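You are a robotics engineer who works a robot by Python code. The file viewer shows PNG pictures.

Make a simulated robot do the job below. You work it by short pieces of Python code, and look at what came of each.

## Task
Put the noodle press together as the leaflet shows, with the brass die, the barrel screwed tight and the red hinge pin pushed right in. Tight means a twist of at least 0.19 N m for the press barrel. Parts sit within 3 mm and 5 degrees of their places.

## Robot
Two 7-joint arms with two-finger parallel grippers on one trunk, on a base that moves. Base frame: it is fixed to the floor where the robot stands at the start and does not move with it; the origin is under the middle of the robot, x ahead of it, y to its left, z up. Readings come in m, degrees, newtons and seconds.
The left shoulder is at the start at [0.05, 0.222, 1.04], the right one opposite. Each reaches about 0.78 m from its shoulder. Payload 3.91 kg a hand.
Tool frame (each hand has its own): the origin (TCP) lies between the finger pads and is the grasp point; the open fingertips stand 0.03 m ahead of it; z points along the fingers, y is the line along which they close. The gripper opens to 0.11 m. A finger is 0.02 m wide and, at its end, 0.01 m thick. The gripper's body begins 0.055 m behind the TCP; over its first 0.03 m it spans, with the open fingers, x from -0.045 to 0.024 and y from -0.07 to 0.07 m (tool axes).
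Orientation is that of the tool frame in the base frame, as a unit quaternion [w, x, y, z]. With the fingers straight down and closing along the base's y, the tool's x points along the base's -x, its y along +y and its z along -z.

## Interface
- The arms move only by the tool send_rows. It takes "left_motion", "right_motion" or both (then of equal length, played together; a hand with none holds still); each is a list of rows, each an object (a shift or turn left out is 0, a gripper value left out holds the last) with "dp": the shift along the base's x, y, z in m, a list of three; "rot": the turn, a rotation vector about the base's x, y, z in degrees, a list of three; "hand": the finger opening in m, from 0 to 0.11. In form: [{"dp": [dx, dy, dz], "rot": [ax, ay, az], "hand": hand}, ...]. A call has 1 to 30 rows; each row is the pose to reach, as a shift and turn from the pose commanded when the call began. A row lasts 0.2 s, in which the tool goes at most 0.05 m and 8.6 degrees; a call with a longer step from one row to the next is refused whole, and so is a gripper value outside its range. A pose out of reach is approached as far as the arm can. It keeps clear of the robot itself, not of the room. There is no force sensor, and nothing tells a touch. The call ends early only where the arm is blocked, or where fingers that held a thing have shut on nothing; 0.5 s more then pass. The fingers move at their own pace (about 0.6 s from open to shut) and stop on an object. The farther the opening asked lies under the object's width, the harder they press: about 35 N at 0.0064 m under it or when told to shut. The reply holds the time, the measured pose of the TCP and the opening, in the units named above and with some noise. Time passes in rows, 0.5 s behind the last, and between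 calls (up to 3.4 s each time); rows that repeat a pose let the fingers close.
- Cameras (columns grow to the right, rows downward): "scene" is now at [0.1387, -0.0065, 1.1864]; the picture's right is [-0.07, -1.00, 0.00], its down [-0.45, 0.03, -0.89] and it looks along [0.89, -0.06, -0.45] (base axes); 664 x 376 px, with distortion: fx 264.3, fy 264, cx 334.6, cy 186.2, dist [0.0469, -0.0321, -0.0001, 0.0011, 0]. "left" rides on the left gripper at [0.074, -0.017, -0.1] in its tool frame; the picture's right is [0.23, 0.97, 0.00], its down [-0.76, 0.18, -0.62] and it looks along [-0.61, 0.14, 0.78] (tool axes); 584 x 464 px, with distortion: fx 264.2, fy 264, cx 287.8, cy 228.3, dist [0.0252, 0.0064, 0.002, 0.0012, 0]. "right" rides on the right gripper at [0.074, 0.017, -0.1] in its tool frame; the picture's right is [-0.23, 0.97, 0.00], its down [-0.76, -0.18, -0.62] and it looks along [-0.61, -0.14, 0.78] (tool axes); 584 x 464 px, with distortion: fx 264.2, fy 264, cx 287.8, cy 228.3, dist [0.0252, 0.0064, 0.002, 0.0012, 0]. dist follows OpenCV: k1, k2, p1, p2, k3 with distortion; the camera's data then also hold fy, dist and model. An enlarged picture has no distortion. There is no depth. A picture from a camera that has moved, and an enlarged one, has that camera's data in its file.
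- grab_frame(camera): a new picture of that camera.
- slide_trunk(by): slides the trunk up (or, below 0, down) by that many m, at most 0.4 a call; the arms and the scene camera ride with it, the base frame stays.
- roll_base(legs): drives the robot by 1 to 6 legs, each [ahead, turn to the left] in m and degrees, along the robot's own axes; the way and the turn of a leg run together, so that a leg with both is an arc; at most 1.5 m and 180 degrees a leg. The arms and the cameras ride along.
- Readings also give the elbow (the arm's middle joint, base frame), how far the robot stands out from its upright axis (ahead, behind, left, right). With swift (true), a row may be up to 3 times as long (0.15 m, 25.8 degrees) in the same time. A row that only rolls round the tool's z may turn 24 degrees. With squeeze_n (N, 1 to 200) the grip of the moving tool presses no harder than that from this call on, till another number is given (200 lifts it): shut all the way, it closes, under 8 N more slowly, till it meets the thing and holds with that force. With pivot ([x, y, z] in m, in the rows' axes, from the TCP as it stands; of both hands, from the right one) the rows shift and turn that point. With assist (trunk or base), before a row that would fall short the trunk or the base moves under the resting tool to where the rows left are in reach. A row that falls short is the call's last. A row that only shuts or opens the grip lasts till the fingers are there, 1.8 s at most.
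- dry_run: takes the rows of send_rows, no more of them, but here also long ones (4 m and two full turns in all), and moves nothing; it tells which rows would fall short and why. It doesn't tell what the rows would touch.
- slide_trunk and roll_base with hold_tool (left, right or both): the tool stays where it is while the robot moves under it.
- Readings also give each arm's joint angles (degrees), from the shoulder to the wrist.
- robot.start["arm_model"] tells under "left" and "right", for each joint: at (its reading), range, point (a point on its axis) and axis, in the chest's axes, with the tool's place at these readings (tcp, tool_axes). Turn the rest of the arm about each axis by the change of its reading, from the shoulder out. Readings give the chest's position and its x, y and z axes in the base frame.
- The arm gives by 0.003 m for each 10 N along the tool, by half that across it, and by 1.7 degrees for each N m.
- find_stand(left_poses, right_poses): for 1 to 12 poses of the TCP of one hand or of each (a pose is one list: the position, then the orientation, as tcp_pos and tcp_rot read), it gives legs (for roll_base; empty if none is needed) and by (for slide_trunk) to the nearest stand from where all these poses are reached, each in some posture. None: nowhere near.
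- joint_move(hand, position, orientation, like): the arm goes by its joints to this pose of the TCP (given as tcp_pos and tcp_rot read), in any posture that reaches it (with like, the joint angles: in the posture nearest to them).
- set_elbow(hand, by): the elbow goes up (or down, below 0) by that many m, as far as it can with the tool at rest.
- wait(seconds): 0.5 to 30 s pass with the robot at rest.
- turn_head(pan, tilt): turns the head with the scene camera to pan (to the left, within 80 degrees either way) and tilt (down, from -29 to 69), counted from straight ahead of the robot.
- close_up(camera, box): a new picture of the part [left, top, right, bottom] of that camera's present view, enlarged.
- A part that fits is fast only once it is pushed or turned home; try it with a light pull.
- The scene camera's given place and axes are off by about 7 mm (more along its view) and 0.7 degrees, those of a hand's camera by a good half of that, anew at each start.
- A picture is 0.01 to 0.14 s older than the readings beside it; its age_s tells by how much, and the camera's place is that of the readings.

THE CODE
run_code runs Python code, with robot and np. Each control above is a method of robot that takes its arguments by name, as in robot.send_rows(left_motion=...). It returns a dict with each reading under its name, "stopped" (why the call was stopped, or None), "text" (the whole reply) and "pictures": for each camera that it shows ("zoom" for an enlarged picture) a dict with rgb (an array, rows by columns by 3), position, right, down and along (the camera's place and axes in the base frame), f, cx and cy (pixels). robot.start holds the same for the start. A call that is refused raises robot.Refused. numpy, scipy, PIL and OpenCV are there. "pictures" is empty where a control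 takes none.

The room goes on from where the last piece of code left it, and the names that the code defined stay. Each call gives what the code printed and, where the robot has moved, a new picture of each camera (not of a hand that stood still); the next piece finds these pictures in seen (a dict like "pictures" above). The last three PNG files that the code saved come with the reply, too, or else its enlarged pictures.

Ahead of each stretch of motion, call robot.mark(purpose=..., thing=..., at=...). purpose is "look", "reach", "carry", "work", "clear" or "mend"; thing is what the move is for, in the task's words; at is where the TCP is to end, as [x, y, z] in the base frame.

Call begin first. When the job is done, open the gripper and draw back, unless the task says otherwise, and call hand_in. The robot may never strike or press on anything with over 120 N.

Request:
begin()

```text
The code runs in /workdir/runs/start0.
t: 0.0
left_tcp_pos: [0.4763, 0.1105, 1.1878]
left_tcp_rot: [0.001, 0.0, 1.0, -0.001]
left_grip_width: 0.1097
left_joint angles: [134.7, 9.8, -106.3, 45.5, -52.3, 115.2, -142.2]
left_elbow: [0.2658, 0.2519, 1.2434]
right_tcp_pos: [0.3453, -0.2071, 1.2553]
right_tcp_rot: [0.001, 0.001, 1.0, 0.002]
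right_grip_width: 0.1101
right_joint angles: [167.1, 24.7, -134.0, 70.4, -29.2, 115.2, -148.2]
right_elbow: [0.1264, -0.3322, 1.3061]
trunk travel left (down, up): [-0.282, 0.201]
robot x, y, heading: [0.0022, -0.0, -0.1]
stands out: [0.524, 0.293, 0.325, 0.408]
chest position: [-0.0008, -0.0002, 1.041]
chest axes: [[1.0, 0.0, 0.0], [0.0, 1.0, 0.0], [0.0, 0.0, 1.0]]
head pan, tilt: [-3.7, 26.8]
at 0 s; pictures: scene, right, left
```

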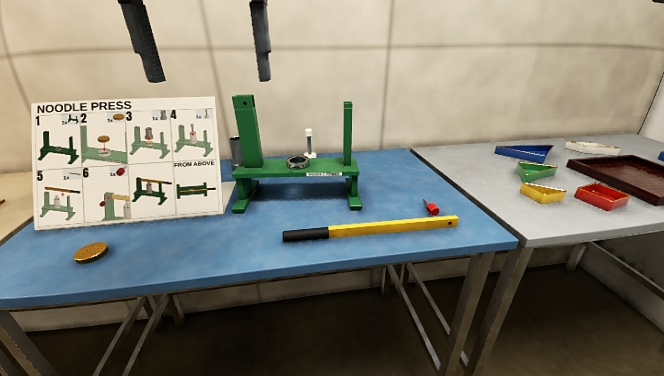

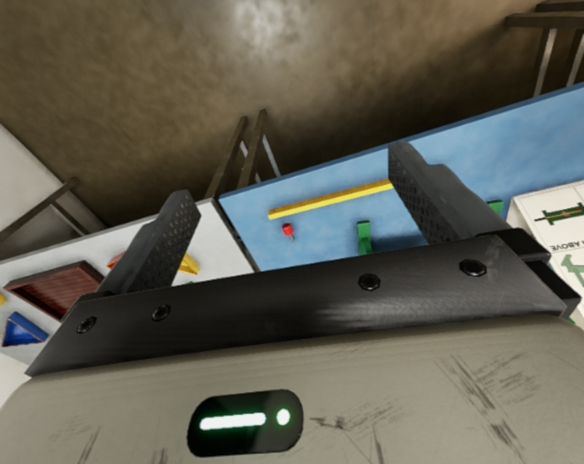

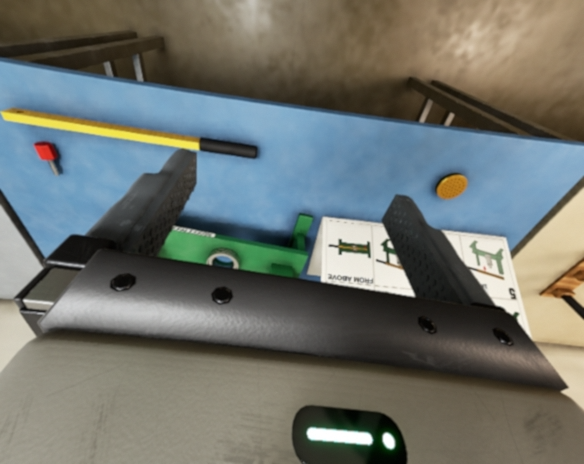

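```python
r=robot.close_up(camera="scene", box=[25,90,235,235])
print(r['text'])
print({k:v for k,v in r['pictures']['zoom'].items() if k!='rgb'}, r['pictures']['zoom']['rgb'].shape)
print(robot.start.keys())
print(robot.start['arm_model'])
for c,p in robot.start['pictures'].items(): print(c,{k:v for k,v in p.items() if k!='rgb'})
```

```text
2.58 times; it has an f, cx and cy of its own
{'position': array([ 0.1387, -0.0065,  1.1864]), 'right': array([-0.0652, -0.9979,  0.    ]), 'down': array([-0.4493,  0.0294, -0.8929]), 'along': array([ 0.891 , -0.0583, -0.4503]), 'f': 683.2, 'cx': 862.4, 'cy': 250.1, 'age_s': 0.023} (377, 664, 3)
dict_keys(['stopped', 'text', 't', 'left_tcp_pos', 'left_tcp_rot', 'left_grip_width', 'left_joint angles', 'left_elbow', 'right_tcp_pos', 'right_tcp_rot', 'right_grip_width', 'right_joint angles', 'right_elbow', 'trunk travel left (down, up)', 'robot x, y, heading', 'stands out', 'chest position', 'chest axes', 'head pan, tilt', 'pictures', 'arm_model'])
{'left': {'at': [134.72, 9.83, -106.34, 45.45, -52.34, 115.16, -142.23], 'range': [[-66.0, 170.0], [-23.0, 147.0], [-147.0, 147.0], [2.0, 144.0], [-164.0, 164.0], [-115.0, 115.0], [-172.0, 172.0]], 'point': [[0.05, 0.1578, 0.0], [0.05, 0.2222, 0.0], [0.1125, 0.2375, 0.0619], [0.2646, 0.2542, 0.2046], [0.3361, 0.2188, 0.255], [0.4762, 0.1103, 0.3384], [0.4762, 0.1103, 0.2834]], 'axis': [[0.0, -1.0, 0.0], [-0.7037, 0.0, 0.7105], [-0.7001, -0.1708, -0.6933], [0.6411, 0.2772, -0.7156], [-0.7152, 0.554, -0.4261], [0.6121, 0.7908, 0.0009], [-0.0014, -0.0001, 1.0]], 'slides': [False, False, False, False, False, False, False], 'tcp': [0.4764, 0.1103, 0.1484], 'tool_axes': [[-1.0, -0.0005, -0.0014], [-0.0005, 1.0, 0.0001], [0.0014, 0.0001, -1.0]]}, 'right': {'at': [167.09, 24.69, -134.05, 70.4, -29.23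, 115.16, -148.19], 'range': [[-66.0, 170.0], [-23.0, 147.0], [-147.0, 147.0], [2.0, 144.0], [-164.0, 164.0], [-115.0, 115.0], [-172.0, 172.0]], 'point': [[0.05, -0.1578, 0.0], [0.05, -0.2222, 0.0], [0.0681, -0.2595, 0.0791], [0.1253, -0.3335, 0.2663], [0.1951, -0.302, 0.3214], [0.3458, -0.2089, 0.4049], [0.3458, -0.2088, 0.3499]], 'axis': [[0.0, -1.0, 0.0], [0.9747, 0.0, -0.2235], [0.203, -0.4178, 0.8856], [-0.6357, 0.6317, 0.4437], [0.7697, 0.4751, 0.4264], [-0.5261, 0.8504, 0.0023], [0.0, 0.0026, -1.0]], 'slides': [False, False, False, False, False, False, False], 'tcp': [0.3458, -0.2084, 0.2149], 'tool_axes': [[-1.0, 0.0012, 0.0], [0.0012, 1.0, 0.0026], [0.0, 0.0026, -1.0]]}}
scene {'position': array([ 0.1387, -0.0065,  1.1864]), 'right': array([-0.0652, -0.9979,  0.    ]), 'down': array([-0.4493,  0.0294, -0.8929]), 'along': array([ 0.891 , -0.0583, -0.4503]), 'f': 264.3, 'cx': 334.6, 'cy': 186.2, 'fy': 264.0, 'dist': array([ 0.0469, -0.0321, -0.0001,  0.0011,  0.    ]), 'model': 'radial', 'age_s': 0.023}
right {'position': array([ 0.2725, -0.1912,  1.3544]), 'right': array([0.2296, 0.9733, 0.0035]), 'down': array([ 0.7613, -0.1819,  0.6223]), 'along': array([ 0.6063, -0.1403, -0.7828]), 'f': 264.2, 'cx': 287.8, 'cy': 228.3, 'fy': 264.0, 'dist': array([0.0252, 0.0064, 0.002 , 0.0012, 0.    ]), 'model': 'radial', 'age_s': 0.035}
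left {'position': array([0.4024, 0.0931, 1.2879]), 'right': array([-2.273e-01,  9.738e-01, -1.000e-04]), 'down': array([0.7611, 0.1778, 0.6237]), 'along': array([ 0.6074,  0.1417, -0.7817]), 'f': 264.2, 'cx': 287.8, 'cy': 228.3, 'fy': 264.0, 'dist': array([0.0252, 0.0064, 0.002 , 0.0012, 0.    ]), 'model': 'radial', 'age_s': 0.025}
at 0 s; pictures: 002_zoom.png
```

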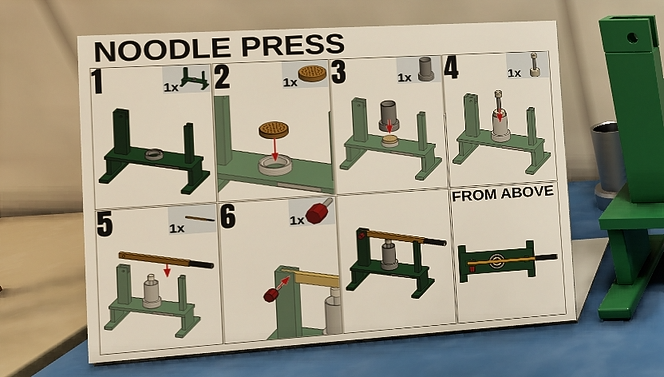

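```python
from PIL import Image
import cv2
def Z(cam,box,name=None):
    r=robot.close_up(camera=cam, box=box)
    p=r['pictures']['zoom']
    if name: Image.fromarray(p['rgb']).save(name)
    return p
def mont(ps,name,cols=2):
    ims=[p['rgb'] if isinstance(p,dict) else p for p in ps]
    h=max(i.shape[0] for i in ims); w=max(i.shape[1] for i in ims)
    rows=(len(ims)+cols-1)//cols
    M=np.zeros((rows*h,cols*w,3),np.uint8)
    for k,i in enumerate(ims):
        M[(k//cols)*h:(k//cols)*h+i.shape[0],(k%cols)*w:(k%cols)*w+i.shape[1]]=i
    Image.fromarray(M).save(name)
a=[Z('scene',b) for b in ([30,108,130,168],[120,105,220,165],[30,165,130,228],[120,160,222,222])]
mont(a,'a.png')
b=[Z('scene',b) for b in ([215,85,375,220],[260,120,350,185],[215,85,295,175],[400,190,480,240])]
mont(b,'b.png')
c=[Z('scene',b) for b in ([50,225,140,280],[270,200,470,255],[470,125,664,235],[0,150,100,250])]
mont(c,'c.png')
```

```text
at 0 s; pictures: a.png, b.png, c.png
```

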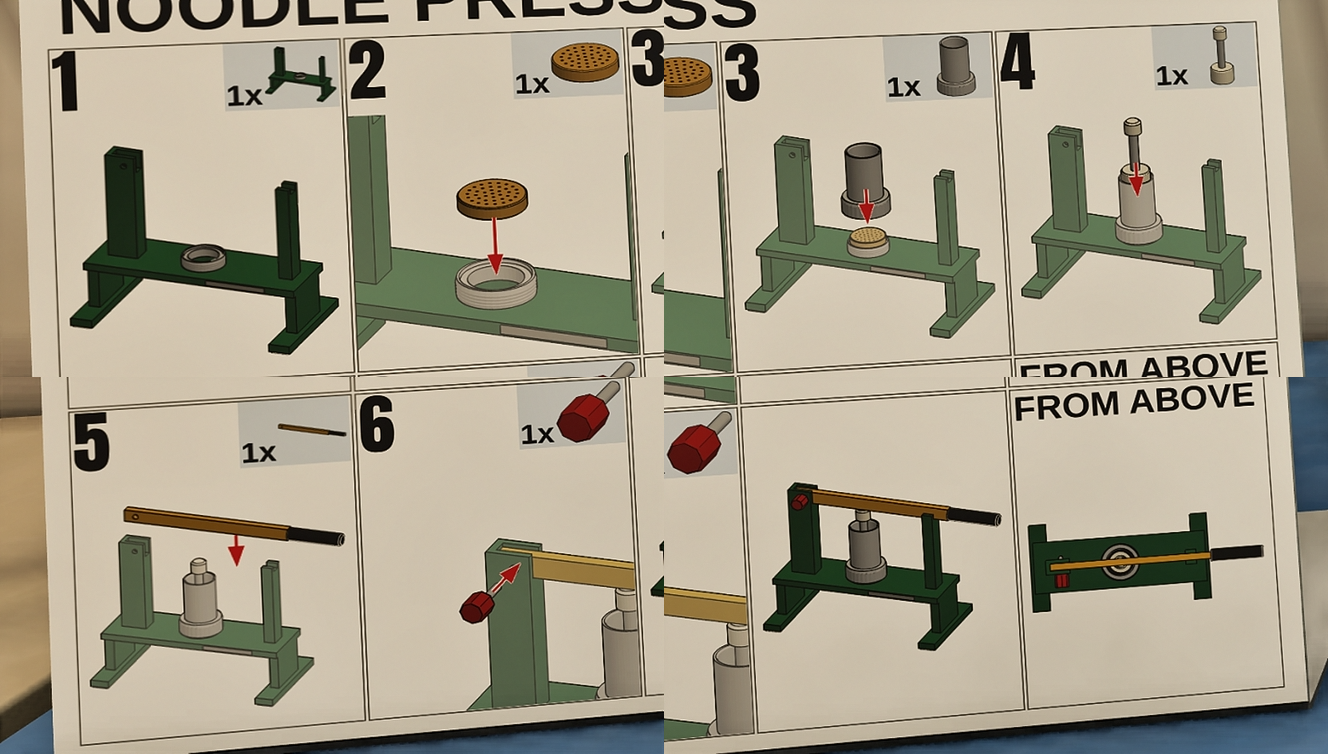

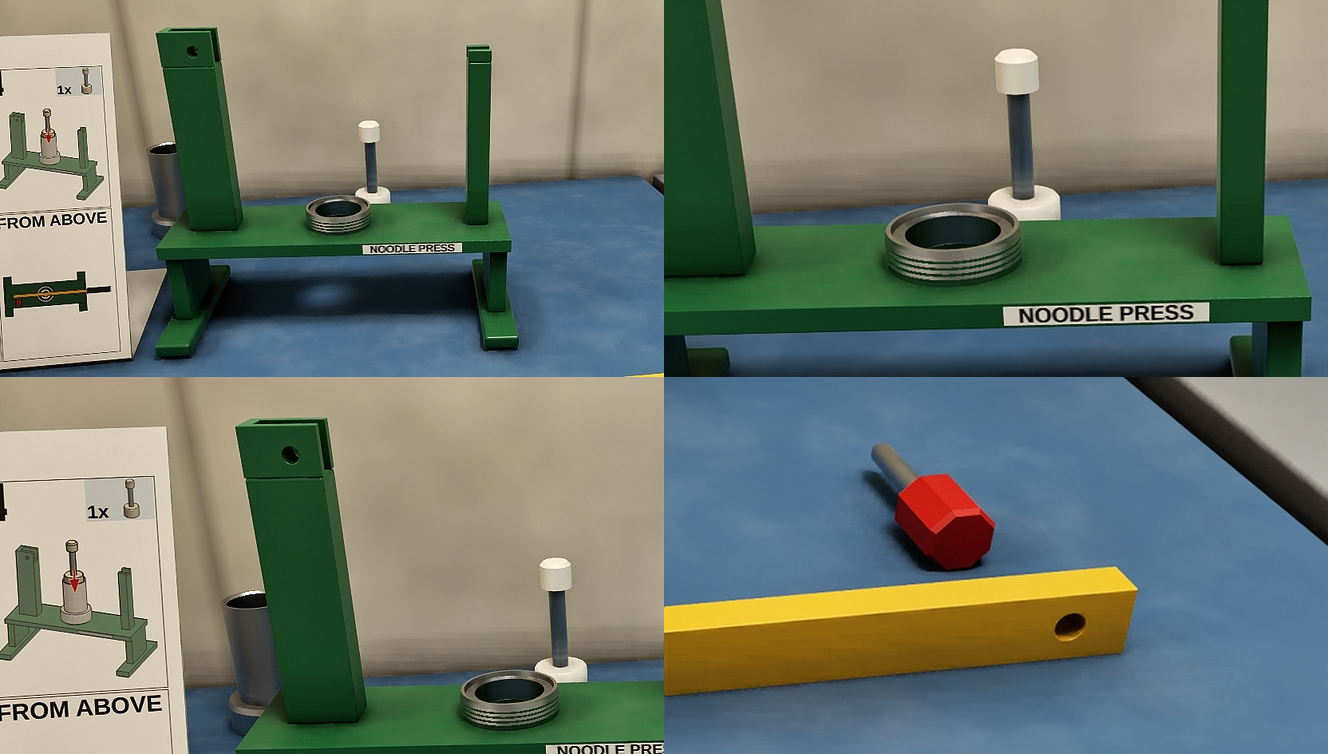

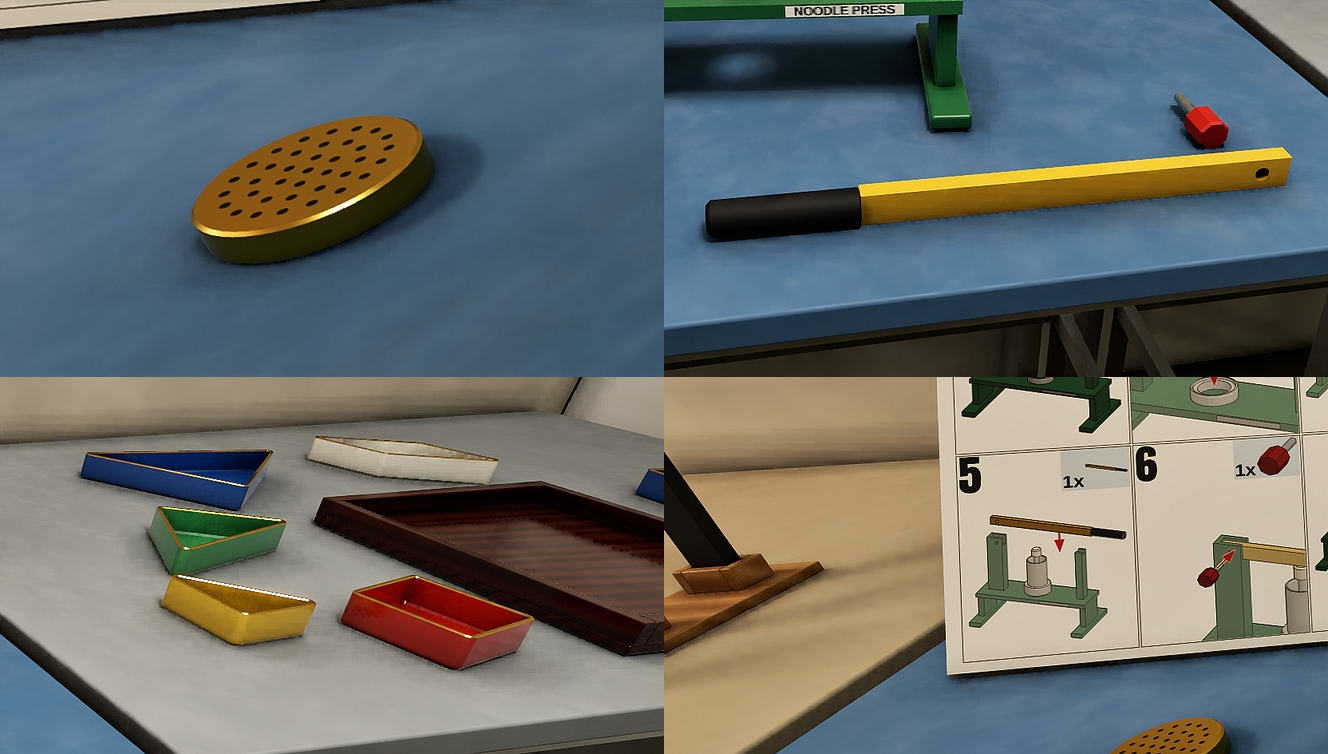

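```python
import pickle
def ray(p,uv):
    u,v=uv
    if 'dist' in p and p.get('dist') is not None:
        K=np.array([[p['f'],0,p['cx']],[0,p.get('fy',p['f']),p['cy']],[0,0,1]])
        x,y=cv2.undistortPoints(np.array([[[u,v]]],float),K,np.array(p['dist'],float))[0,0]
    else:
        x=(u-p['cx'])/p['f']; y=(v-p['cy'])/p.get('fy',p['f'])
    d=np.array(p['along'])+x*np.array(p['right'])+y*np.array(p['down'])
    return np.array(p['position'],float), d/np.linalg.norm(d)
def proj(p,X):
    X=np.atleast_2d(np.array(X,float))-np.array(p['position'])
    R=np.array([p['right'],p['down'],p['along']])
    C=X@R.T
    x=C[:,0]/C[:,2]; y=C[:,1]/C[:,2]
    if 'dist' in p and p.get('dist') is not None:
        k1,k2,p1,p2,k3=p['dist']; r2=x*x+y*y
        s=1+k1*r2+k2*r2**2+k3*r2**3
        x,y=x*s+2*p1*x*y+p2*(r2+2*x*x), y*s+p1*(r2+2*y*y)+2*p2*x*y
    return np.c_[x*p['f']+p['cx'],y*p.get('fy',p['f'])+p['cy']].squeeze()
def onz(p,uv,z):
    o,d=ray(p,uv); return o+d*(z-o[2])/d[2]
def tri(*obs):
    A=np.zeros((3,3));b=np.zeros(3);rs=[]
    for p,uv in obs:
        o,d=ray(p,uv);M=np.eye(3)-np.outer(d,d);A+=M;b+=M@o;rs.append((o,M))
    X=np.linalg.solve(A,b)
    return X,[round(float(np.linalg.norm(M@(X-o))),4) for o,M in rs]
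np.set_printoptions(precision=4,suppress=True)
S0=robot.start['pictures']
L1=Z('left',[400,150,500,220]);L2=Z('left',[0,90,110,190]);L3=Z('left',[160,110,280,190]);L4=Z('left',[160,195,330,295])
mont([L1,L2,L3,L4],'a.png')
R1=Z('right',[250,190,320,250]);R2=Z('right',[335,205,395,265]);R3=Z('right',[200,160,290,230]);R4=Z('right',[460,170,560,250])
mont([R1,R2,R3,R4],'b.png')
print(L1['rgb'].shape)
```

```text
(462, 584, 3)
at 0 s; pictures: a.png, b.png
```

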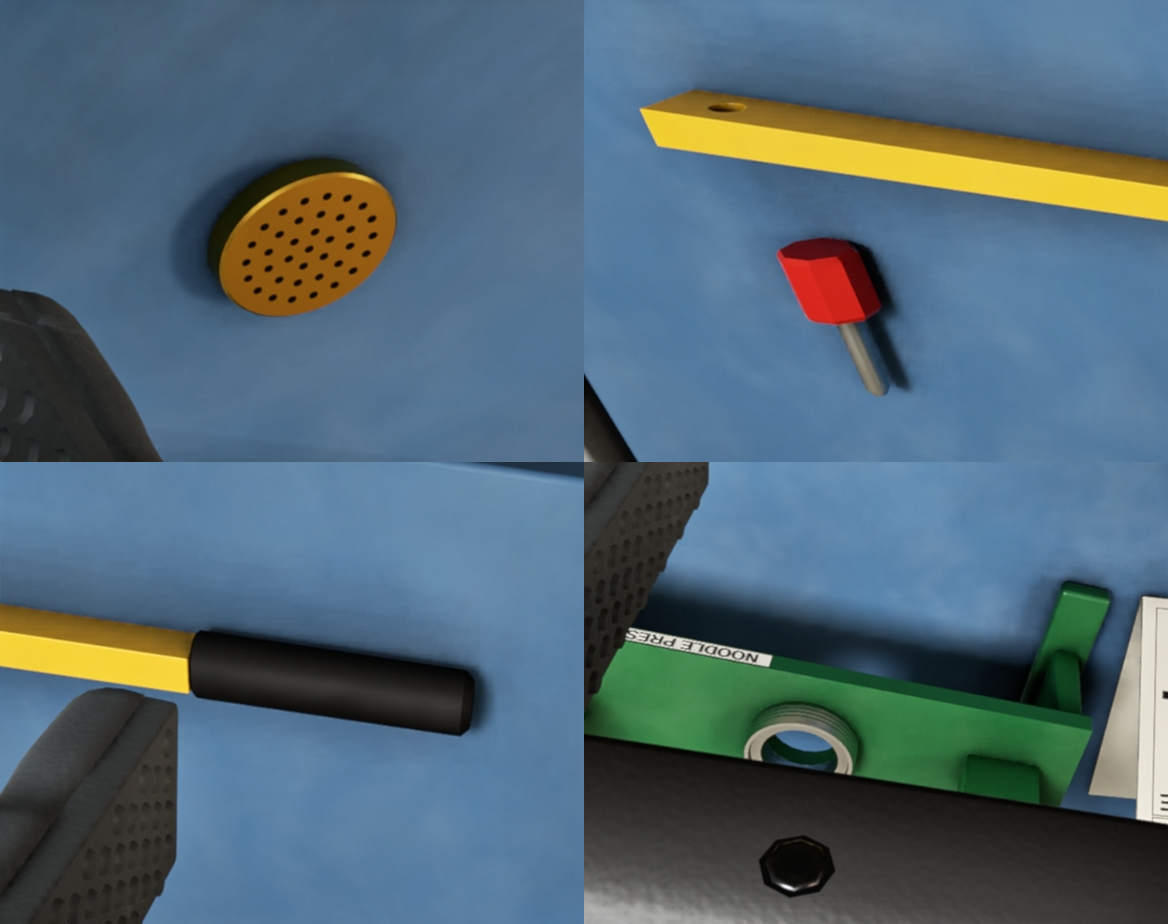

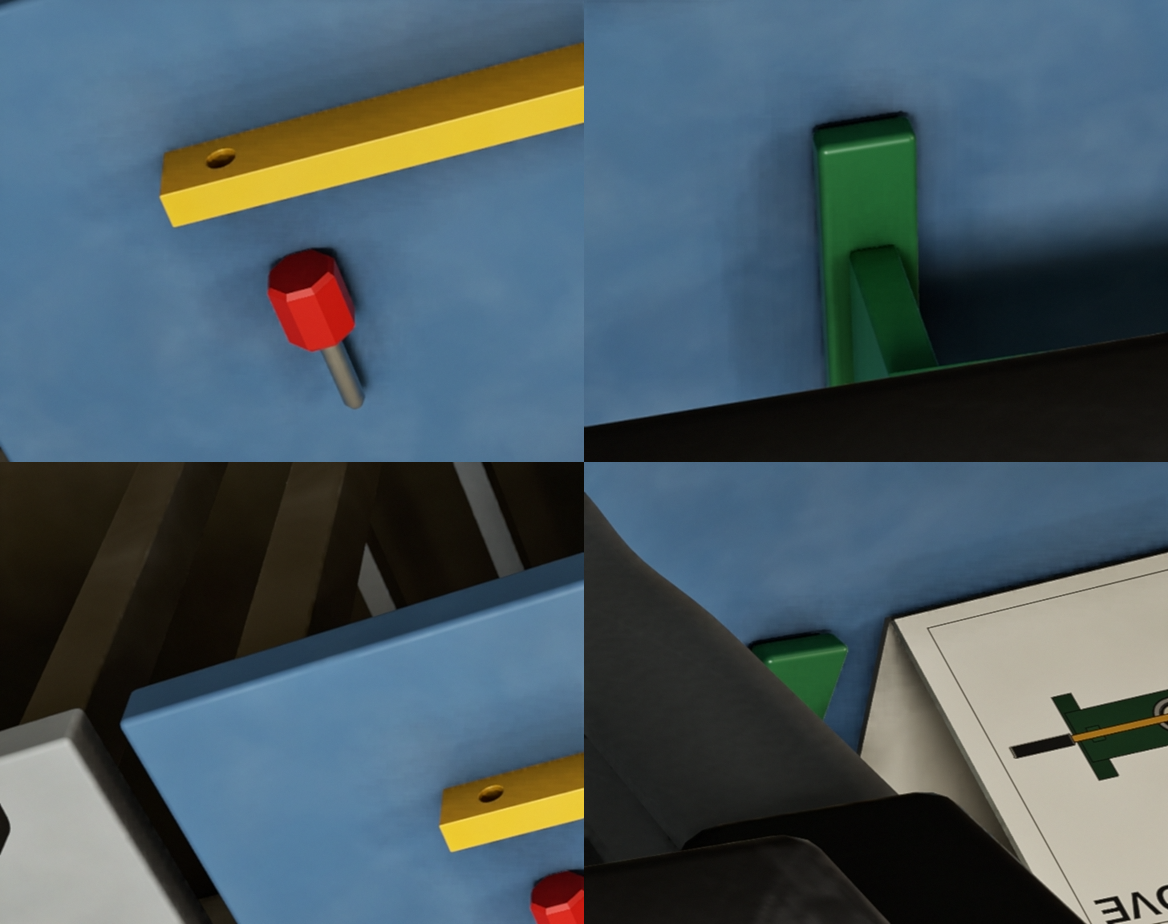

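```python
print('die top',tri((c[0],(307,173)),(L1,(309,249))))
print('lever hole',tri((b[3],(406,250)),(L2,(143,107)),(R1,(220,158))))
print('lever tf',tri((b[3],(473,212)),(L2,(56,109)),(R1,(160,196))))
print('lever tb',tri((b[3],(452,190)),(L2,(74,147)),(R1,(174,227))))
print('pin tip',tri((b[3],(215,73)),(L2,(294,390)),(R1,(355,404))))
print('pin head face',tri((b[3],(300,164)),(R1,(303,270))))
print('yellow/black front top',tri((c[1],(196,194)),(L3,(188,195))))
print('ring',tri((b[1],(289,226)),(L4,(217,291))))
print('plate front-left top',tri((b[0],(156,249)),(L4,(508,268))))
print('foot right front top', tri((b[0],(501,337)),(R2,(283,144))))
print('foot left front top', tri((b[0],(174,347)),(L4,(502,130)),(R4,(216,190))))
```

```text
die top (array([0.5861, 0.4566, 0.8337]), [0.0053, 0.0053])
lever hole (array([ 0.6206, -0.2983,  0.8337]), [0.0057, 0.0055, 0.0045])
lever tf (array([ 0.6224, -0.3175,  0.8454]), [0.0057, 0.0054, 0.0045])
lever tb (array([ 0.6352, -0.3169,  0.8451]), [0.0058, 0.0054, 0.0044])
pin tip (array([ 0.7296, -0.2794,  0.8337]), [0.0061, 0.006, 0.0043])
pin head face (array([ 0.6565, -0.2815,  0.8474]), [0.0023, 0.0023])
yellow/black front top (array([ 0.5985, -0.0196,  0.8505]), [0.0047, 0.0047])
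ring (array([0.7824, 0.0519, 0.9403]), [0.0056, 0.0056])
plate front-left top (array([0.7485, 0.2099, 0.9183]), [0.0042, 0.0042])
foot right front top (array([ 0.6977, -0.0979,  0.8455]), [0.0027, 0.0027])
foot left front top (array([0.7131, 0.1988, 0.8361]), [0.0052, 0.0064, 0.0028])
at 0 s; pictures: none, as the robot has not moved
```

```python
for z in (0.82,0.83):
    print('barrel base',onz(b[2],(245,358),z))
    s=S0['scene']
    print('edge',onz(s,(0,296),z),onz(s,(517,239),z),onz(s,(408,149),z))
    print('leaflet',onz(s,(34,231),z),onz(s,(223,214),z),onz(s,(235,181),z))
print('table corner',tri((S0['scene'],(517,239)),(R3,(123,258))))
for i in range(5):
    r=robot.grab_frame(camera='left'); p=r['pictures']['left']; print(p['position'],p['along'],[k for k in r])
print(r['text'])
a2=[Z('scene',b) for b in ([100,0,180,95],[225,0,305,95],[330,230,560,376],[0,280,230,376])]
mont(a2,'a.png')
a3=[Z('left',[120,140,220,240]),Z('left',[365,180,465,280]),Z('right',[120,180,220,280]),Z('right',[370,130,470,230])]
mont(a3,'b.png')
```

```text
barrel base [1.0062 0.2851 0.82  ]
edge [0.4834 0.5466 0.82  ] [ 0.5826 -0.4333  0.82  ] [ 1.1936 -0.3876  0.82  ]
leaflet [0.6803 0.6509 0.82  ] [0.7259 0.2385 0.82  ] [0.9211 0.2605 0.82  ]
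barrel base [0.9825 0.2771 0.83  ]
edge [0.474  0.5315 0.83  ] [ 0.5705 -0.4217  0.83  ] [ 1.1648 -0.3772  0.83  ]
leaflet [0.6655 0.6329 0.83  ] [0.7099 0.2318 0.83  ] [0.8998 0.2532 0.83  ]
table corner (array([ 0.5561, -0.4143,  0.8386]), [0.0046, 0.0046])
[0.4024 0.0931 1.2879] [ 0.6074  0.1417 -0.7817] ['stopped', 'text', 'taken', 'pictures']
[0.4024 0.0931 1.2879] [ 0.6074  0.1417 -0.7817] ['stopped', 'text', 'taken', 'pictures']
[0.4024 0.0931 1.2879] [ 0.6074  0.1417 -0.7817] ['stopped', 'text', 'taken', 'pictures']
[0.4024 0.0931 1.2879] [ 0.6074  0.1417 -0.7817] ['stopped', 'text', 'taken', 'pictures']
[0.4024 0.0931 1.2879] [ 0.6074  0.1417 -0.7817] ['stopped', 'text', 'taken', 'pictures']
taken
at 0 s; pictures: a.png, b.png
```

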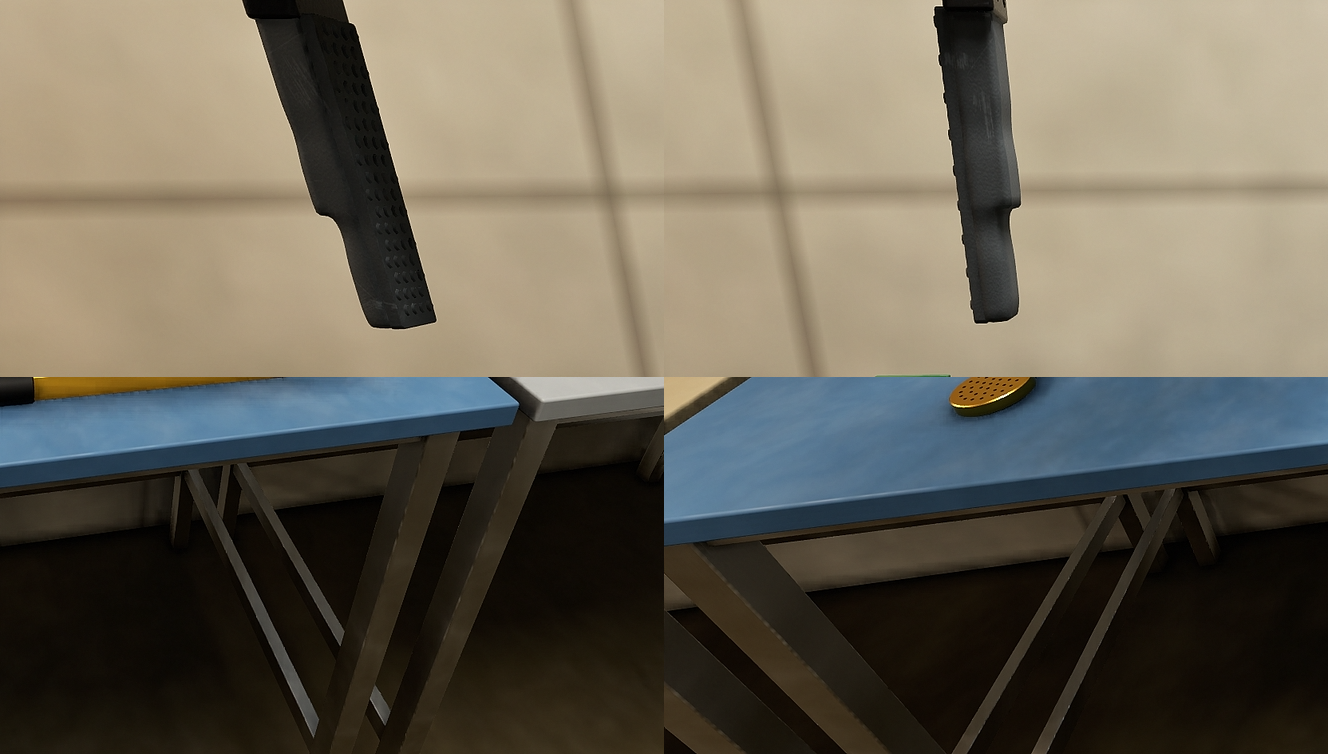

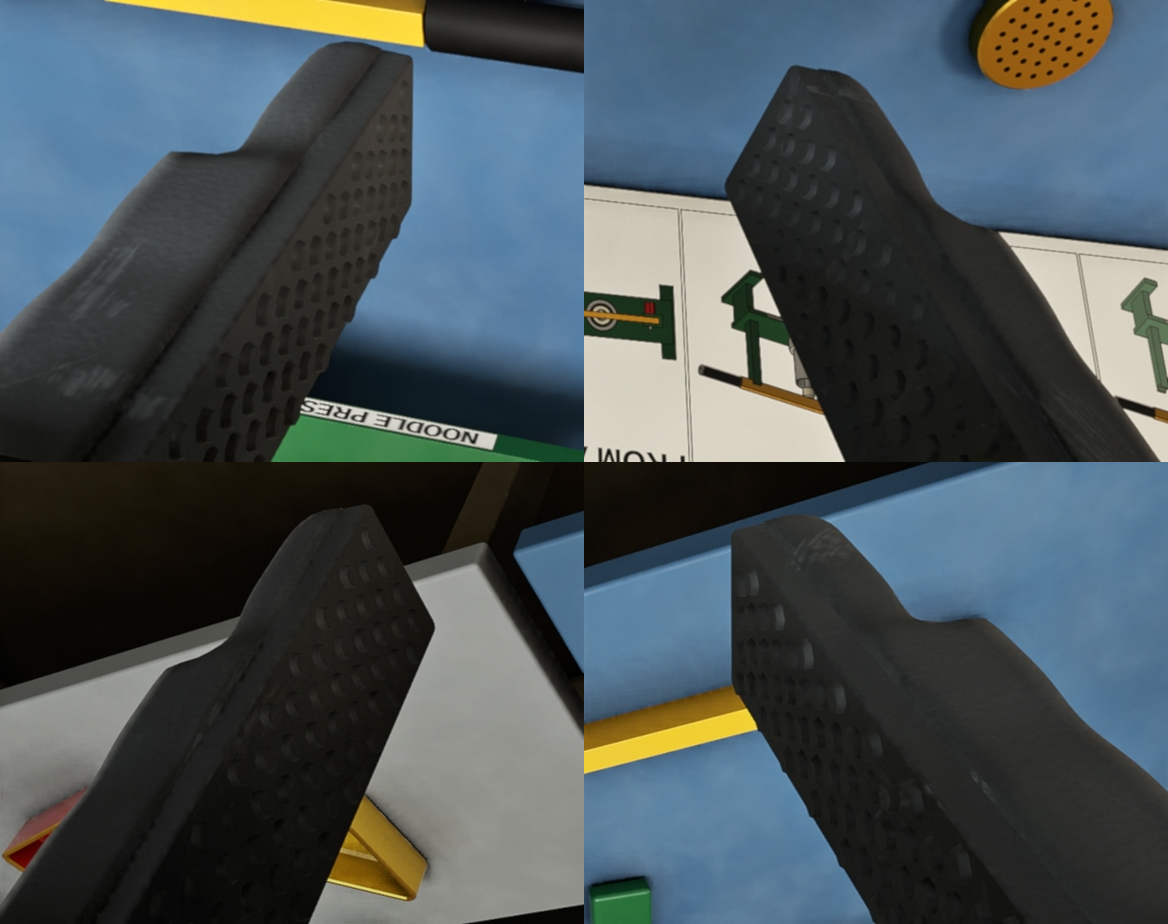

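```python
from scipy.spatial.transform import Rotation as Rot
def q2R(q): return Rot.from_quat([q[1],q[2],q[3],q[0]]).as_matrix()
def R2q(R):
    q=Rot.from_matrix(R).as_quat(); return [float(q[3]),float(q[0]),float(q[1]),float(q[2])]
def rv(v): return Rot.from_rotvec(np.radians(v)).as_matrix()
RD=np.diag([-1.,1,-1])
st=robot.start
for h,(p1,p2) in (('left',a3[:2]),('right',a3[2:])):
    R=q2R(st[h+'_tcp_rot']);P=np.array(st[h+'_tcp_pos'])
    print(h,proj(p1,[P+R@[.01,-.055,.03],P+R@[-.01,-.055,.03]]),proj(p2,[P+R@[.01,.055,.03],P+R@[-.01,.055,.03]]),p1['f'])
    print(R.T@(p1['position']-P),R.T@p1['right'],R.T@p1['down'],R.T@p1['along'])
R=q2R(st['left_tcp_rot']);P=np.array(st['left_tcp_pos'])
print(proj(a2[0],[P+R@[.01,.055,.03],P+R@[-.01,.055,.03]]),proj(a2[1],[P+R@[.01,-.055,.03],P+R@[-.01,-.055,.03]]),a2[0]['f'])
def pose(p,R): return [float(x) for x in p]+R2q(R)
print(robot.find_stand(left_poses=[pose([0.586,0.457,0.86],RD),pose([0.78,0.05,0.97],RD),pose([0.78,0.05,1.15],RD)])['text'])
print(robot.find_stand(left_poses=[pose([0.586,0.457,0.86],RD),pose([0.78,0.05,0.97],RD),pose([1.01,0.27,0.95],RD)])['text'])
print(robot.find_stand(left_poses=[pose([1.01,0.27,0.95],RD)])['text'])
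print(robot.find_stand(left_poses=[pose([1.01,0.27,0.95],rv([0,-30,0])@RD)])['text'])
print(robot.find_stand(left_poses=[pose([1.01,0.27,0.95],rv([0,-45,0])@RD)])['text'])
print(robot.find_stand(left_poses=[pose([1.01,0.27,0.95],rv([0,-15,0])@RD)])['text'])
```

```text
left [[369.9944  54.3986]
 [370.3635 210.0675]] [[163.0905  63.9119]
 [ 95.2275 190.2893]] 1222.4
[ 0.0737 -0.0176 -0.1002] [ 0.2273  0.9738 -0.0023] [-0.7623  0.1766 -0.6225] [-0.6058  0.1433  0.7826]
right [[383.2697  60.7974]
 [451.5698 188.7134]] [[165.3105  92.6688]
 [163.8338 251.1657]] 1223.4
[ 0.0726  0.0162 -0.0992] [-0.2277  0.9738  0.0009] [-0.7629 -0.1779 -0.6215] [-0.605  -0.1422  0.7834]
[[410.8757 319.1917]
 [445.3913 312.5605]] [[315.5614 316.6959]
 [327.664  310.2224]] 1043.2
legs: [[0.0, -14.0], [0.3092, 0.0], [0.0, 14.0]]
by: 0.2
legs: [[0.0, 26.6], [0.3354, 0.0], [0.0, -86.6]]
by: 0.1
legs: [[0.0, 26.6], [0.3354, 0.0], [0.0, -86.6]]
by: 0.1
legs: [[0.0, 14.0], [0.3092, 0.0], [0.0, -44.0]]
by: 0.0
legs: [[0.375, 0.0]]
by: 0.0
legs: [[0.0, 14.0], [0.3092, 0.0], [0.0, -74.0]]
by: 0.0
at 0 s; pictures: scene
```

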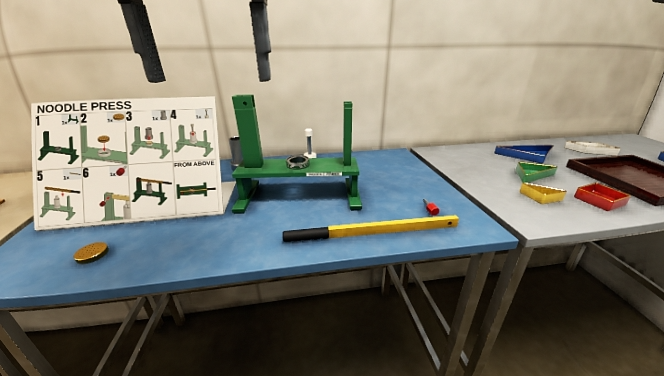

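```python
AM=robot.start['arm_model']
def fk(h,q,chest=np.zeros(3),Rc=np.eye(3)):
    m=AM[h];R=np.eye(3);t=np.zeros(3);pts=[];ax=[]
    for i in range(7):
        p=np.array(m['point'][i]);a=np.array(m['axis'][i]);a=a/np.linalg.norm(a)
        pts.append(R@p+t);ax.append(R@a)
        Ri=Rot.from_rotvec(a*np.radians(q[i]-m['at'][i])).as_matrix()
        t=R@(p-Ri@p)+t;R=R@Ri
    tcp=R@np.array(m['tcp'])+t
    U,_,Vt=np.linalg.svd(np.array(m['tool_axes']).T)
    Rt=R@(U@Vt)
    return Rc@tcp+chest,Rc@Rt,np.array(pts)@Rc.T+chest,np.array(ax)@Rc.T
from scipy.optimize import least_squares
def ik(h,P,R,q0,chest,Rc=np.eye(3),w=1e-5):
    lo,hi=np.array(AM[h]['range']).T
    q0=np.clip(q0,lo+.01,hi-.01)
    def f(q):
        p,Rt,_,_=fk(h,q,chest,Rc)
        return np.r_[p-P,0.3*Rot.from_matrix(Rt@R.T).as_rotvec(),w*(q-q0)]
    def J(q):
        p,Rt,pts,ax=fk(h,q,chest,Rc)
        return np.vstack([np.cross(ax,p-pts).T*np.pi/180,0.3*ax.T*np.pi/180,w*np.eye(7)])
    s=least_squares(f,q0,J,bounds=(lo,hi),max_nfev=100)
    return s.x,np.linalg.norm(s.fun[:6])
p,R,pts,ax=fk('left',st['left_joint angles'],np.array(st['chest position']))
print(p,pts,np.linalg.norm(pts[3]-pts[1]),np.linalg.norm(pts[5]-pts[3]))
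for h in ('left','right'):
    p,R,pts,ax=fk(h,[0,0,0,0,0,0,0]);print(p,R,pts,ax)
for x in (0.95,1.0,1.05,1.1,1.15,1.2,1.25):
    print(x,robot.find_stand(left_poses=[pose([x,0.3,1.2],rv([0,-90,0])@RD)],right_poses=[pose([x,-0.14,1.2],rv([0,-90,0])@RD)])['text'])
```

```text
[0.4753 0.1096 1.1892] [[0.0492 0.1576 1.041 ]
 [0.0492 0.222  1.041 ]
 [0.1117 0.2373 1.1029]
 [0.2639 0.2538 1.2455]
 [0.3353 0.2183 1.2959]
 [0.4753 0.1096 1.3792]
 [0.4752 0.1096 1.3242]] 0.29822528353099453 0.2887632394512638
[ 0.0501  0.2224 -0.7756] [[-1.     -0.      0.    ]
 [-0.      1.      0.0001]
 [-0.      0.0001 -1.    ]] [[ 0.05    0.1578  0.    ]
 [ 0.05    0.2222  0.    ]
 [ 0.05    0.2223 -0.0893]
 [ 0.07    0.2223 -0.2976]
 [ 0.05    0.2223 -0.3898]
 [ 0.05    0.2223 -0.5856]
 [ 0.0501  0.2224 -0.6406]] [[ 0.     -1.      0.    ]
 [ 1.      0.      0.0001]
 [-0.     -0.0001  1.    ]
 [-0.     -1.     -0.0001]
 [-0.     -0.0001  1.    ]
 [ 0.     -1.     -0.0002]
 [-0.     -0.0001  1.    ]]
[ 0.05   -0.2222 -0.7756] [[-1.      0.0001  0.0001]
 [ 0.0001  1.      0.    ]
 [-0.0001  0.     -1.    ]] [[ 0.05   -0.1578  0.    ]
 [ 0.05   -0.2222  0.    ]
 [ 0.05   -0.2222 -0.0893]
 [ 0.07   -0.2222 -0.2976]
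 [ 0.05   -0.2222 -0.3898]
 [ 0.05   -0.2223 -0.5856]
 [ 0.05   -0.2222 -0.6406]] [[ 0.     -1.      0.    ]
 [-1.      0.      0.0001]
 [-0.     -0.0001 -1.    ]
 [-0.0001 -1.      0.0001]
 [ 0.0001 -0.0001 -1.    ]
 [-0.0001 -1.      0.0001]
 [ 0.0001  0.     -1.    ]]
0.95 legs: [[0.3, 0.0]]
by: 0.0
1.0 legs: [[0.0, 14.0], [0.3092, 0.0], [0.0, -14.0]]
by: 0.1
1.05 legs: [[0.0, 11.3], [0.3824, 0.0], [0.0, -11.3]]
by: 0.0
1.1 legs: [[0.0, 11.3], [0.3824, 0.0], [0.0, -11.3]]
by: 0.1
1.15 legs: [[0.0, 11.3], [0.3824, 0.0], [0.0, -11.3]]
by: 0.1
1.2 legs: None
by: None
1.25 legs: None
by: None
at 0 s; pictures: scene
```

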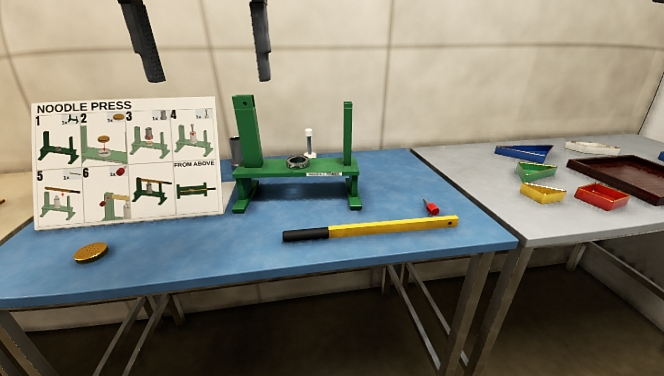

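```python
def meta(p): return {k:v for k,v in p.items() if k!='rgb'}
CAL={c:np.zeros(6) for c in ('scene','left','right')}
def corr(p,cam=None,x=None):
    cam=cam or p['cam']
    x=CAL[cam] if x is None else x
    R=np.array([p['right'],p['down'],p['along']],float).T
    U,_,Vt=np.linalg.svd(R);R=U@Vt
    q=dict(p);q['position']=np.array(p['position'])+R@x[:3]
    R2=R@Rot.from_rotvec(x[3:6]).as_matrix()
    q['right'],q['down'],q['along']=R2.T
    return q
def Z(cam,box,name=None):
    r=robot.close_up(camera=cam, box=[float(x) for x in box])
    p=dict(r['pictures']['zoom']);p['cam']=cam
    if name: Image.fromarray(p['rgb']).save(name)
    return p
for p in a+b+c+a2: p['cam']='scene'
for p in [L1,L2,L3,L4]+a3[:2]: p['cam']='left'
for p in [R1,R2,R3,R4]+a3[2:]: p['cam']='right'
for k in S0: S0[k]['cam']=k
sb,sc=b,c
MOUNT={}
for h,s in (('left',1),('right',-1)):
    pos=np.array([0.0737,-s*0.0172,-0.1]); al=np.array([-0.6061,s*0.1416,0.7826]);al/=np.linalg.norm(al)
    ri=np.array([s*0.2275,0.9738,0]);ri-=al*(ri@al);ri/=np.linalg.norm(ri)
    MOUNT[h]=(pos,np.array([ri,np.cross(al,ri),al]).T)
def toolpose(p,h=None):
    h=h or p['cam']
    R=np.array([p['right'],p['down'],p['along']],float).T
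    U,_,Vt=np.linalg.svd(R);R=U@Vt
    Rt=R@MOUNT[h][1].T
    return np.array(p['position'])-Rt@MOUNT[h][0],Rt
OBS=[];FIX=[]
def ob(name,*pu,s=2.0):
    for p,uv in pu: OBS.append((name,meta(p),np.array(uv,float),s))
def fx(p,uv,X,s=3.0): FIX.append((meta(p),np.array(uv,float),np.array(X),s))
ob('die0',(sc[0],(307,173)),(L1,(309,249)))
ob('lhole',(sb[3],(406,250)),(L2,(143,107)),(R1,(220,158)))
ob('ltf',(sb[3],(473,212)),(L2,(56,109)),(R1,(160,196)))
ob('ltb',(sb[3],(452,190)),(L2,(74,147)),(R1,(174,227)))
ob('pintip',(sb[3],(215,73)),(L2,(294,390)),(R1,(355,404)),s=4)
ob('lyb',(sc[1],(196,194)),(L3,(188,195)),s=3)
ob('plateFL',(sb[0],(156,249)),(L4,(508,268)))
ob('footL',(sb[0],(174,347)),(L4,(502,130)),(R4,(216,190)),s=4)
for h,pp,uvs in (('left',a3[:2],[(412,54),(411,207),(208,64),(141,188)]),('right',a3[2:],[(368,40),(436,165),(148,68),(149,228)])):
    P,R=toolpose(pp[0])
    for k,(pi,X) in enumerate([(0,[.01,-.055,.03]),(0,[-.01,-.055,.03]),(1,[.01,.055,.03]),(1,[-.01,.055,.03])]):
        fx(pp[pi],uvs[k],P+R@X)
P,R=toolpose(L1)
fx(a2[0],(437,322),P+R@[-.01,.055,.03]);fx(a2[0],(403,329),P+R@[.01,.055,.03]);fx(a2[1],(310,323),P+R@[.01,-.055,.03])
PTS={}
def BA(verbose=True):
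    names=[n for n in dict.fromkeys(o[0] for o in OBS) if sum(o[0]==n for o in OBS)>1]
    X0=[tri(*[(corr(o[1]),o[2]) for o in OBS if o[0]==n])[0] for n in names]
    cams=list(CAL)
    sig=np.r_[[.007,.007,.01],[.012]*3,([.004]*3+[.007]*3)*2]
    ix={n:i for i,n in enumerate(names)}
    O=[o for o in OBS if o[0] in ix]
    ps=[o[1] for o in O]+[f[0] for f in FIX]
    uv=[o[2] for o in O]+[f[1] for f in FIX]
    s=np.array([o[3] for o in O]+[f[3] for f in FIX])
    Rs=[];xy=[]
    for p,u in zip(ps,uv):
        q=corr(p,x=np.zeros(6));R=np.array([q['right'],q['down'],q['along']]).T;Rs.append(R)
        d=R.T@ray(q,u)[1];xy.append(d[:2]/d[2])
    Rs=np.array(Rs);xy=np.array(xy);pos=np.array([p['position'] for p in ps]);F=np.array([p['f'] for p in ps])
    ci=np.array([cams.index(p['cam']) for p in ps]);pi=np.array([ix[o[0]] for o in O]);XF=np.array([f[2] for f in FIX])
    def res(x):
        c=x[:18].reshape(3,6);X=np.vstack([x[18:].reshape(-1,3)[pi],XF])
        C=np.einsum('nij,ni->nj',Rs,X-pos)-c[ci,:3]
        C=np.einsum('nij,ni->nj',Rot.from_rotvec(c[:,3:]).as_matrix()[ci],C)
        return (C[:,:2]/C[:,2:]-xy)*F[:,None]
    sol=least_squares(lambda x:np.r_[(res(x)/s[:,None]).ravel(),x[:18]/sig],np.r_[np.concatenate([CAL[c] for c in cams]),np.ravel(X0)],x_scale=0.001,loss='soft_l1',f_scale=2)
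    sd=np.sqrt(np.diag(np.linalg.inv(sol.jac.T@sol.jac)))
    for i,cn in enumerate(cams):
        CAL[cn]=sol.x[6*i:6*i+6]
        print(cn,(CAL[cn][:3]*1e3).round(1),np.degrees(CAL[cn][3:]).round(2),'sd',(sd[6*i:6*i+3]*1e3).round(1),np.degrees(sd[6*i+3:6*i+6]).round(2))
    r=np.linalg.norm(res(sol.x),axis=1)
    for n,i in ix.items():
        PTS[n]=sol.x[18+3*i:21+3*i]
        if verbose: print(n,PTS[n],(sd[18+3*i:21+3*i]*1e3).round(1),r[:len(O)][pi==i].round(1))
    print('fix',r[len(O):].round(1))
BA()
s0=corr(sb[0])
def onx(p,uv,x):
    o,d=ray(p,uv); return o+d*(x-o[0])/d[0]
zp=PTS['plateFL'][2]
print('plate',[onz(s0,u,zp) for u in [(156,249),(512,241),(503,202),(190,229),(238,228),(467,224),(488,224)]])
xp=onz(s0,(214,229),zp)[0]
print('post',[onx(s0,u,xp) for u in [(156,32),(213,30),(193,51)]])
xq=onz(s0,(478,224),zp)[0]
print('post2',[onx(s0,u,xq) for u in [(468,50),(492,50)]])
print('ring',tri((corr(sb[1]),(289,226)),(corr(L4),(217,291))))
```

```text
scene [ 0.  -3.9  0.6] [-0.44  0.01  0.59] sd [1.7 3.  1.4] [0.48 0.25 0.27]
left [-3.9 -0.3  0.7] [-0.17 -0.5   0.06] sd [0.9 0.9 0.5] [0.33 0.31 0.15]
right [0.5 2.7 1.4] [-0.17  0.16 -0.03] sd [0.9 0.7 0.5] [0.24 0.29 0.16]
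die0 [0.5875 0.4506 0.838 ] [3.8 6.1 5.7] [0.3 0.4]
lhole [ 0.6208 -0.2989  0.8359] [4.2 3.2 5.9] [0.6 0.3 0.6]
ltf [ 0.6225 -0.3182  0.8475] [4.2 3.3 5.8] [0.4 0.1 0.3]
ltb [ 0.6351 -0.3175  0.8472] [4.4 3.4 5.9] [0.8 0.6 0.7]
pintip [ 0.729  -0.2802  0.8364] [6.  3.6 6.7] [0.4 1.3 1.4]
lyb [ 0.5991 -0.0223  0.8515] [3.8 1.9 5.5] [1.2 0.6]
plateFL [0.749  0.2053 0.9201] [7.3 3.7 6.3] [0.7 0.5]
footL [0.7126 0.1951 0.8409] [7.5 4.4 8.7] [1.6 1.8 0.5]
fix [1.7 1.8 2.4 3.3 2.3 2.4 0.6 1.1 1.1 0.2 0.2]
plate [array([0.7493, 0.2048, 0.9201]), array([ 0.7381, -0.1087,  0.9201]), array([ 0.834 , -0.1145,  0.9201]), array([0.7923, 0.1852, 0.9201]), array([0.7906, 0.1408, 0.9201]), array([ 0.7806, -0.0728,  0.9201]), array([ 0.7788, -0.0924,  0.9201])]
post [array([0.7903, 0.1837, 1.0963]), array([0.7903, 0.1375, 1.0969]), array([0.7903, 0.1563, 1.0806])]
post2 [array([ 0.7796, -0.0725,  1.0783]), array([ 0.7796, -0.0928,  1.0779])]
ring (array([0.7836, 0.0475, 0.9407]), [0.0018, 0.0018])
at 0 s; pictures: none, as the robot has not moved
```

```python
s=corr(S0['scene'])
zt=0.828
print('leaflet',onz(s,(34,231),zt),onz(s,(223,214),zt),onz(s,(235,181),zt))
for x in (0.78,0.8,0.82,0.85): print(onx(s,(213,96),x),onx(s,(31,103),x))
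s2=corr(sb[2])
print('barrel',onz(s2,(245,358),zt),[onx(s2,u,1.02) for u in [(222,225),(229,325)]],s2['f'])
print('edge',onz(s,(0,296),zt),onz(s,(517,239),zt))
for x,y in ((1.06,0.27),(1.1,0.27),(1.15,0.27),(1.2,0.27)):
    print(x,robot.find_stand(left_poses=[pose([x,y,0.95],RD)])['text'])
for x,y in ((1.02,0.27),(1.06,0.27),(1.1,0.27)):
    print(x,robot.find_stand(left_poses=[pose([x,y,0.95],RD)],right_poses=[pose([0.85,-0.15,0.95],RD)])['text'])
```

```text
leaflet [0.6799 0.6477 0.828 ] [0.7164 0.2347 0.828 ] [0.9059 0.2546 0.828 ]
[0.78   0.2211 1.0989] [0.78   0.6127 1.0941]
[0.8    0.2283 1.0961] [0.8    0.6321 1.0911]
[0.82   0.2354 1.0932] [0.82   0.6514 1.0881]
[0.85   0.2461 1.089 ] [0.85   0.6805 1.0837]
barrel [0.9884 0.278  0.828 ] [array([1.02  , 0.286 , 0.9295]), array([1.02  , 0.2962, 0.8446])] 1112.2
edge [0.4841 0.5455 0.828 ] [ 0.5661 -0.4184  0.828 ]
1.06 legs: [[0.0, 26.6], [0.3354, 0.0], [0.0, -86.6]]
by: 0.1
1.1 legs: None
by: None
1.15 legs: None
by: None
1.2 legs: None
by: None
1.02 legs: None
by: None
1.06 legs: None
by: None
1.1 legs: None
by: None
at 0 s; pictures: scene
```

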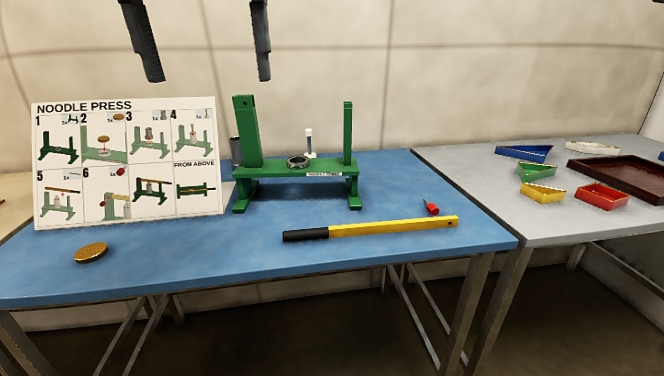

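```python
def Ry(yaw): return rv([0,0,yaw])@RD
ch=np.array([0.33,0.03,1.2]);Rc=rv([0,0,-25])
rng=np.random.default_rng(0)
def study(h,P,R,ch,Rc,n=12):
    lo,hi=np.array(AM[h]['range']).T;out=[]
    for i in range(n):
        q,e=ik(h,np.array(P),R,lo+(hi-lo)*rng.random(7),ch,Rc,w=1e-6)
        if e<1e-3: out.append((min((q-lo).min(),(hi-q).min()),q,fk(h,q,ch,Rc)[2][3]))
    out.sort(key=lambda t:-t[0]);return out
for nm,P in dict(die=[.5875,.45,.86],dieup=[.6,.35,1.05],ring=[.79,.047,.965],barrel=[1.015,.265,.935],bup=[1.0,.2,1.09],bring=[.79,.047,1.035],pl=[.97,.02,.95],plup=[.79,.047,1.17],lev=[.61,-.12,.865],pin=[.67,-.28,.86],pin2=[.75,.16,1.1]).items():
    o=study('left',P,Ry(-25),ch,Rc)
    print(nm,len(o),[(round(m),q.round(0),e.round(2)) for m,q,e in o[:2]])
```

```text
die 10 [(19, array([ -4., 122., -87., 125., -15.,  -3., 106.]), array([0.59, 0.45, 1.34])), (19, array([  9., 122., -94., 125.,  58.,  -7.,  30.]), array([0.56, 0.46, 1.34]))]
dieup 0 []
ring 3 [(28, array([ 82.,  53., -89., 112.,  83., -87.,  59.]), array([0.74, 0.33, 1.17])), (6, array([  50.,   44.,  -49.,  112.,   68., -109.,   53.]), array([0.72, 0.31, 1.07]))]
barrel 6 [(34, array([ 81.,  53., -90.,  47.,  91., -81.,  -7.]), array([0.74, 0.34, 1.17])), (31, array([ 85.,   8.,  98.,  47.,  89.,  81., 125.]), array([0.76, 0.14, 1.17]))]
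bup 6 [(16, array([100.,  51., -90.,  56.,  91., -99.,   5.]), array([0.74, 0.32, 1.23])), (13, array([120.,   5., 134.,  55.,  38.,  76., 139.]), array([0.72, 0.13, 1.33]))]
bring 5 [(22, array([ 93.,  53., -89., 112.,  93., -93.,  59.]), array([0.74, 0.33, 1.21])), (8, array([ -49.,  139.,   43.,  112.,  -67.,   65., -127.]), array([0.72, 0.3 , 1.34]))]
pl 6 [(15, array([  90.,   30., -105.,   54.,  -81.,   78., -157.]), array([0.77, 0.22, 1.2 ])), (15, array([  92.,   30., -108.,   54.,  -79.,   77., -157.]), array([0.77, 0.22, 1.2 ]))]
plup 4 [(12, array([ 115.,   49.,  -92.,  104.,  111., -103.,   57.]), array([0.73, 0.32, 1.29])), (1, array([-27., 146.,  36., 104., 136., -75.,  39.]), array([0.65, 0.29, 1.42]))]
lev 6 [(32, array([  84.,    9., -112.,  105.,   77.,  -70.,  100.]), array([0.75, 0.11, 1.16])), (32, array([  84.,    9., -112.,  105., -103.,   70.,  -80.]), array([0.75, 0.11, 1.16]))]
pin 5 [(6, array([ 64., -17., -81.,  48.,  61., -86.,  65.]), array([0.65, 0.01, 1.08])), (5, array([  77.,  -18., -105.,   48.,  -93.,   74., -112.]), array([ 0.67, -0.  ,  1.13]))]
pin2 4 [(17, array([ -40.,  107.,   55.,  127.,  -72.,   93., -130.]), array([0.66, 0.43, 1.27])), (16, array([ 119.,   76., -102.,  127.,  105.,  -99.,   51.]), array([0.66, 0.43, 1.24]))]
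at 0 s; pictures: none, as the robot has not moved
```

```python
def tag(pics):
    out={}
    for k,p in pics.items():
        p=dict(p);p['cam']=k;out[k]=p
    return out
LAST=dict(robot.start)
def upd(r):
    global LAST
    LAST={**LAST,**{k:v for k,v in r.items() if k!='pictures'}}
    if r.get('stopped'): print('STOPPED',r['stopped'])
    return r
robot.mark(purpose="reach",thing="brass die",at=[0.5875,0.45,0.86])
r=upd(robot.slide_trunk(by=0.15))
r=upd(robot.roll_base(legs=[[0.13,15],[0.13,-15]]))
print(r['text'])
r=upd(robot.turn_head(pan=12,tilt=48))
print(r['text'])
```

```text
t: 4.9
left_tcp_pos: [0.7321, 0.1468, 1.3378]
left_tcp_rot: [0.001, -0.002, 1.0, -0.001]
left_grip_width: 0.1097
left_joint angles: [134.7, 9.7, -106.2, 45.3, -52.4, 115.3, -142.2]
left_elbow: [0.5188, 0.2875, 1.3932]
right_tcp_pos: [0.603, -0.1731, 1.4042]
right_tcp_rot: [0.0, -0.003, 1.0, 0.002]
right_grip_width: 0.1101
right_joint angles: [167.1, 24.6, -134.0, 70.2, -29.3, 115.3, -148.3]
right_elbow: [0.3826, -0.2987, 1.4554]
trunk travel left (down, up): [-0.431, 0.051]
robot x, y, heading: [0.2575, 0.0343, 0.3]
stands out: [0.525, 0.293, 0.324, 0.408]
chest position: [0.2563, 0.0343, 1.1889]
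chest axes: [[1.0, 0.0055, -0.0007], [-0.0055, 1.0, 0.0003], [0.0007, -0.0003, 1.0]]
head pan, tilt: [-3.7, 26.8]
t: 6.1
left_tcp_pos: [0.732, 0.1471, 1.3381]
left_tcp_rot: [0.001, -0.002, 1.0, -0.001]
left_grip_width: 0.1097
left_joint angles: [134.7, 9.7, -106.2, 45.2, -52.4, 115.3, -142.3]
left_elbow: [0.5162, 0.2893, 1.3945]
right_tcp_pos: [0.6028, -0.1728, 1.4045]
right_tcp_rot: [0.0, -0.003, 1.0, 0.002]
right_grip_width: 0.1101
right_joint angles: [167.1, 24.6, -134.0, 70.2, -29.3, 115.3, -148.3]
right_elbow: [0.3855, -0.2991, 1.4561]
trunk travel left (down, up): [-0.431, 0.051]
robot x, y, heading: [0.258, 0.0344, 0.3]
stands out: [0.524, 0.293, 0.324, 0.407]
chest position: [0.2562, 0.0346, 1.1889]
chest axes: [[1.0, 0.0051, 0.0], [-0.0051, 1.0, 0.0], [0.0, 0.0, 1.0]]
head pan, tilt: [11.9, 48.0]
at 6 s; pictures: scene, right, left
```

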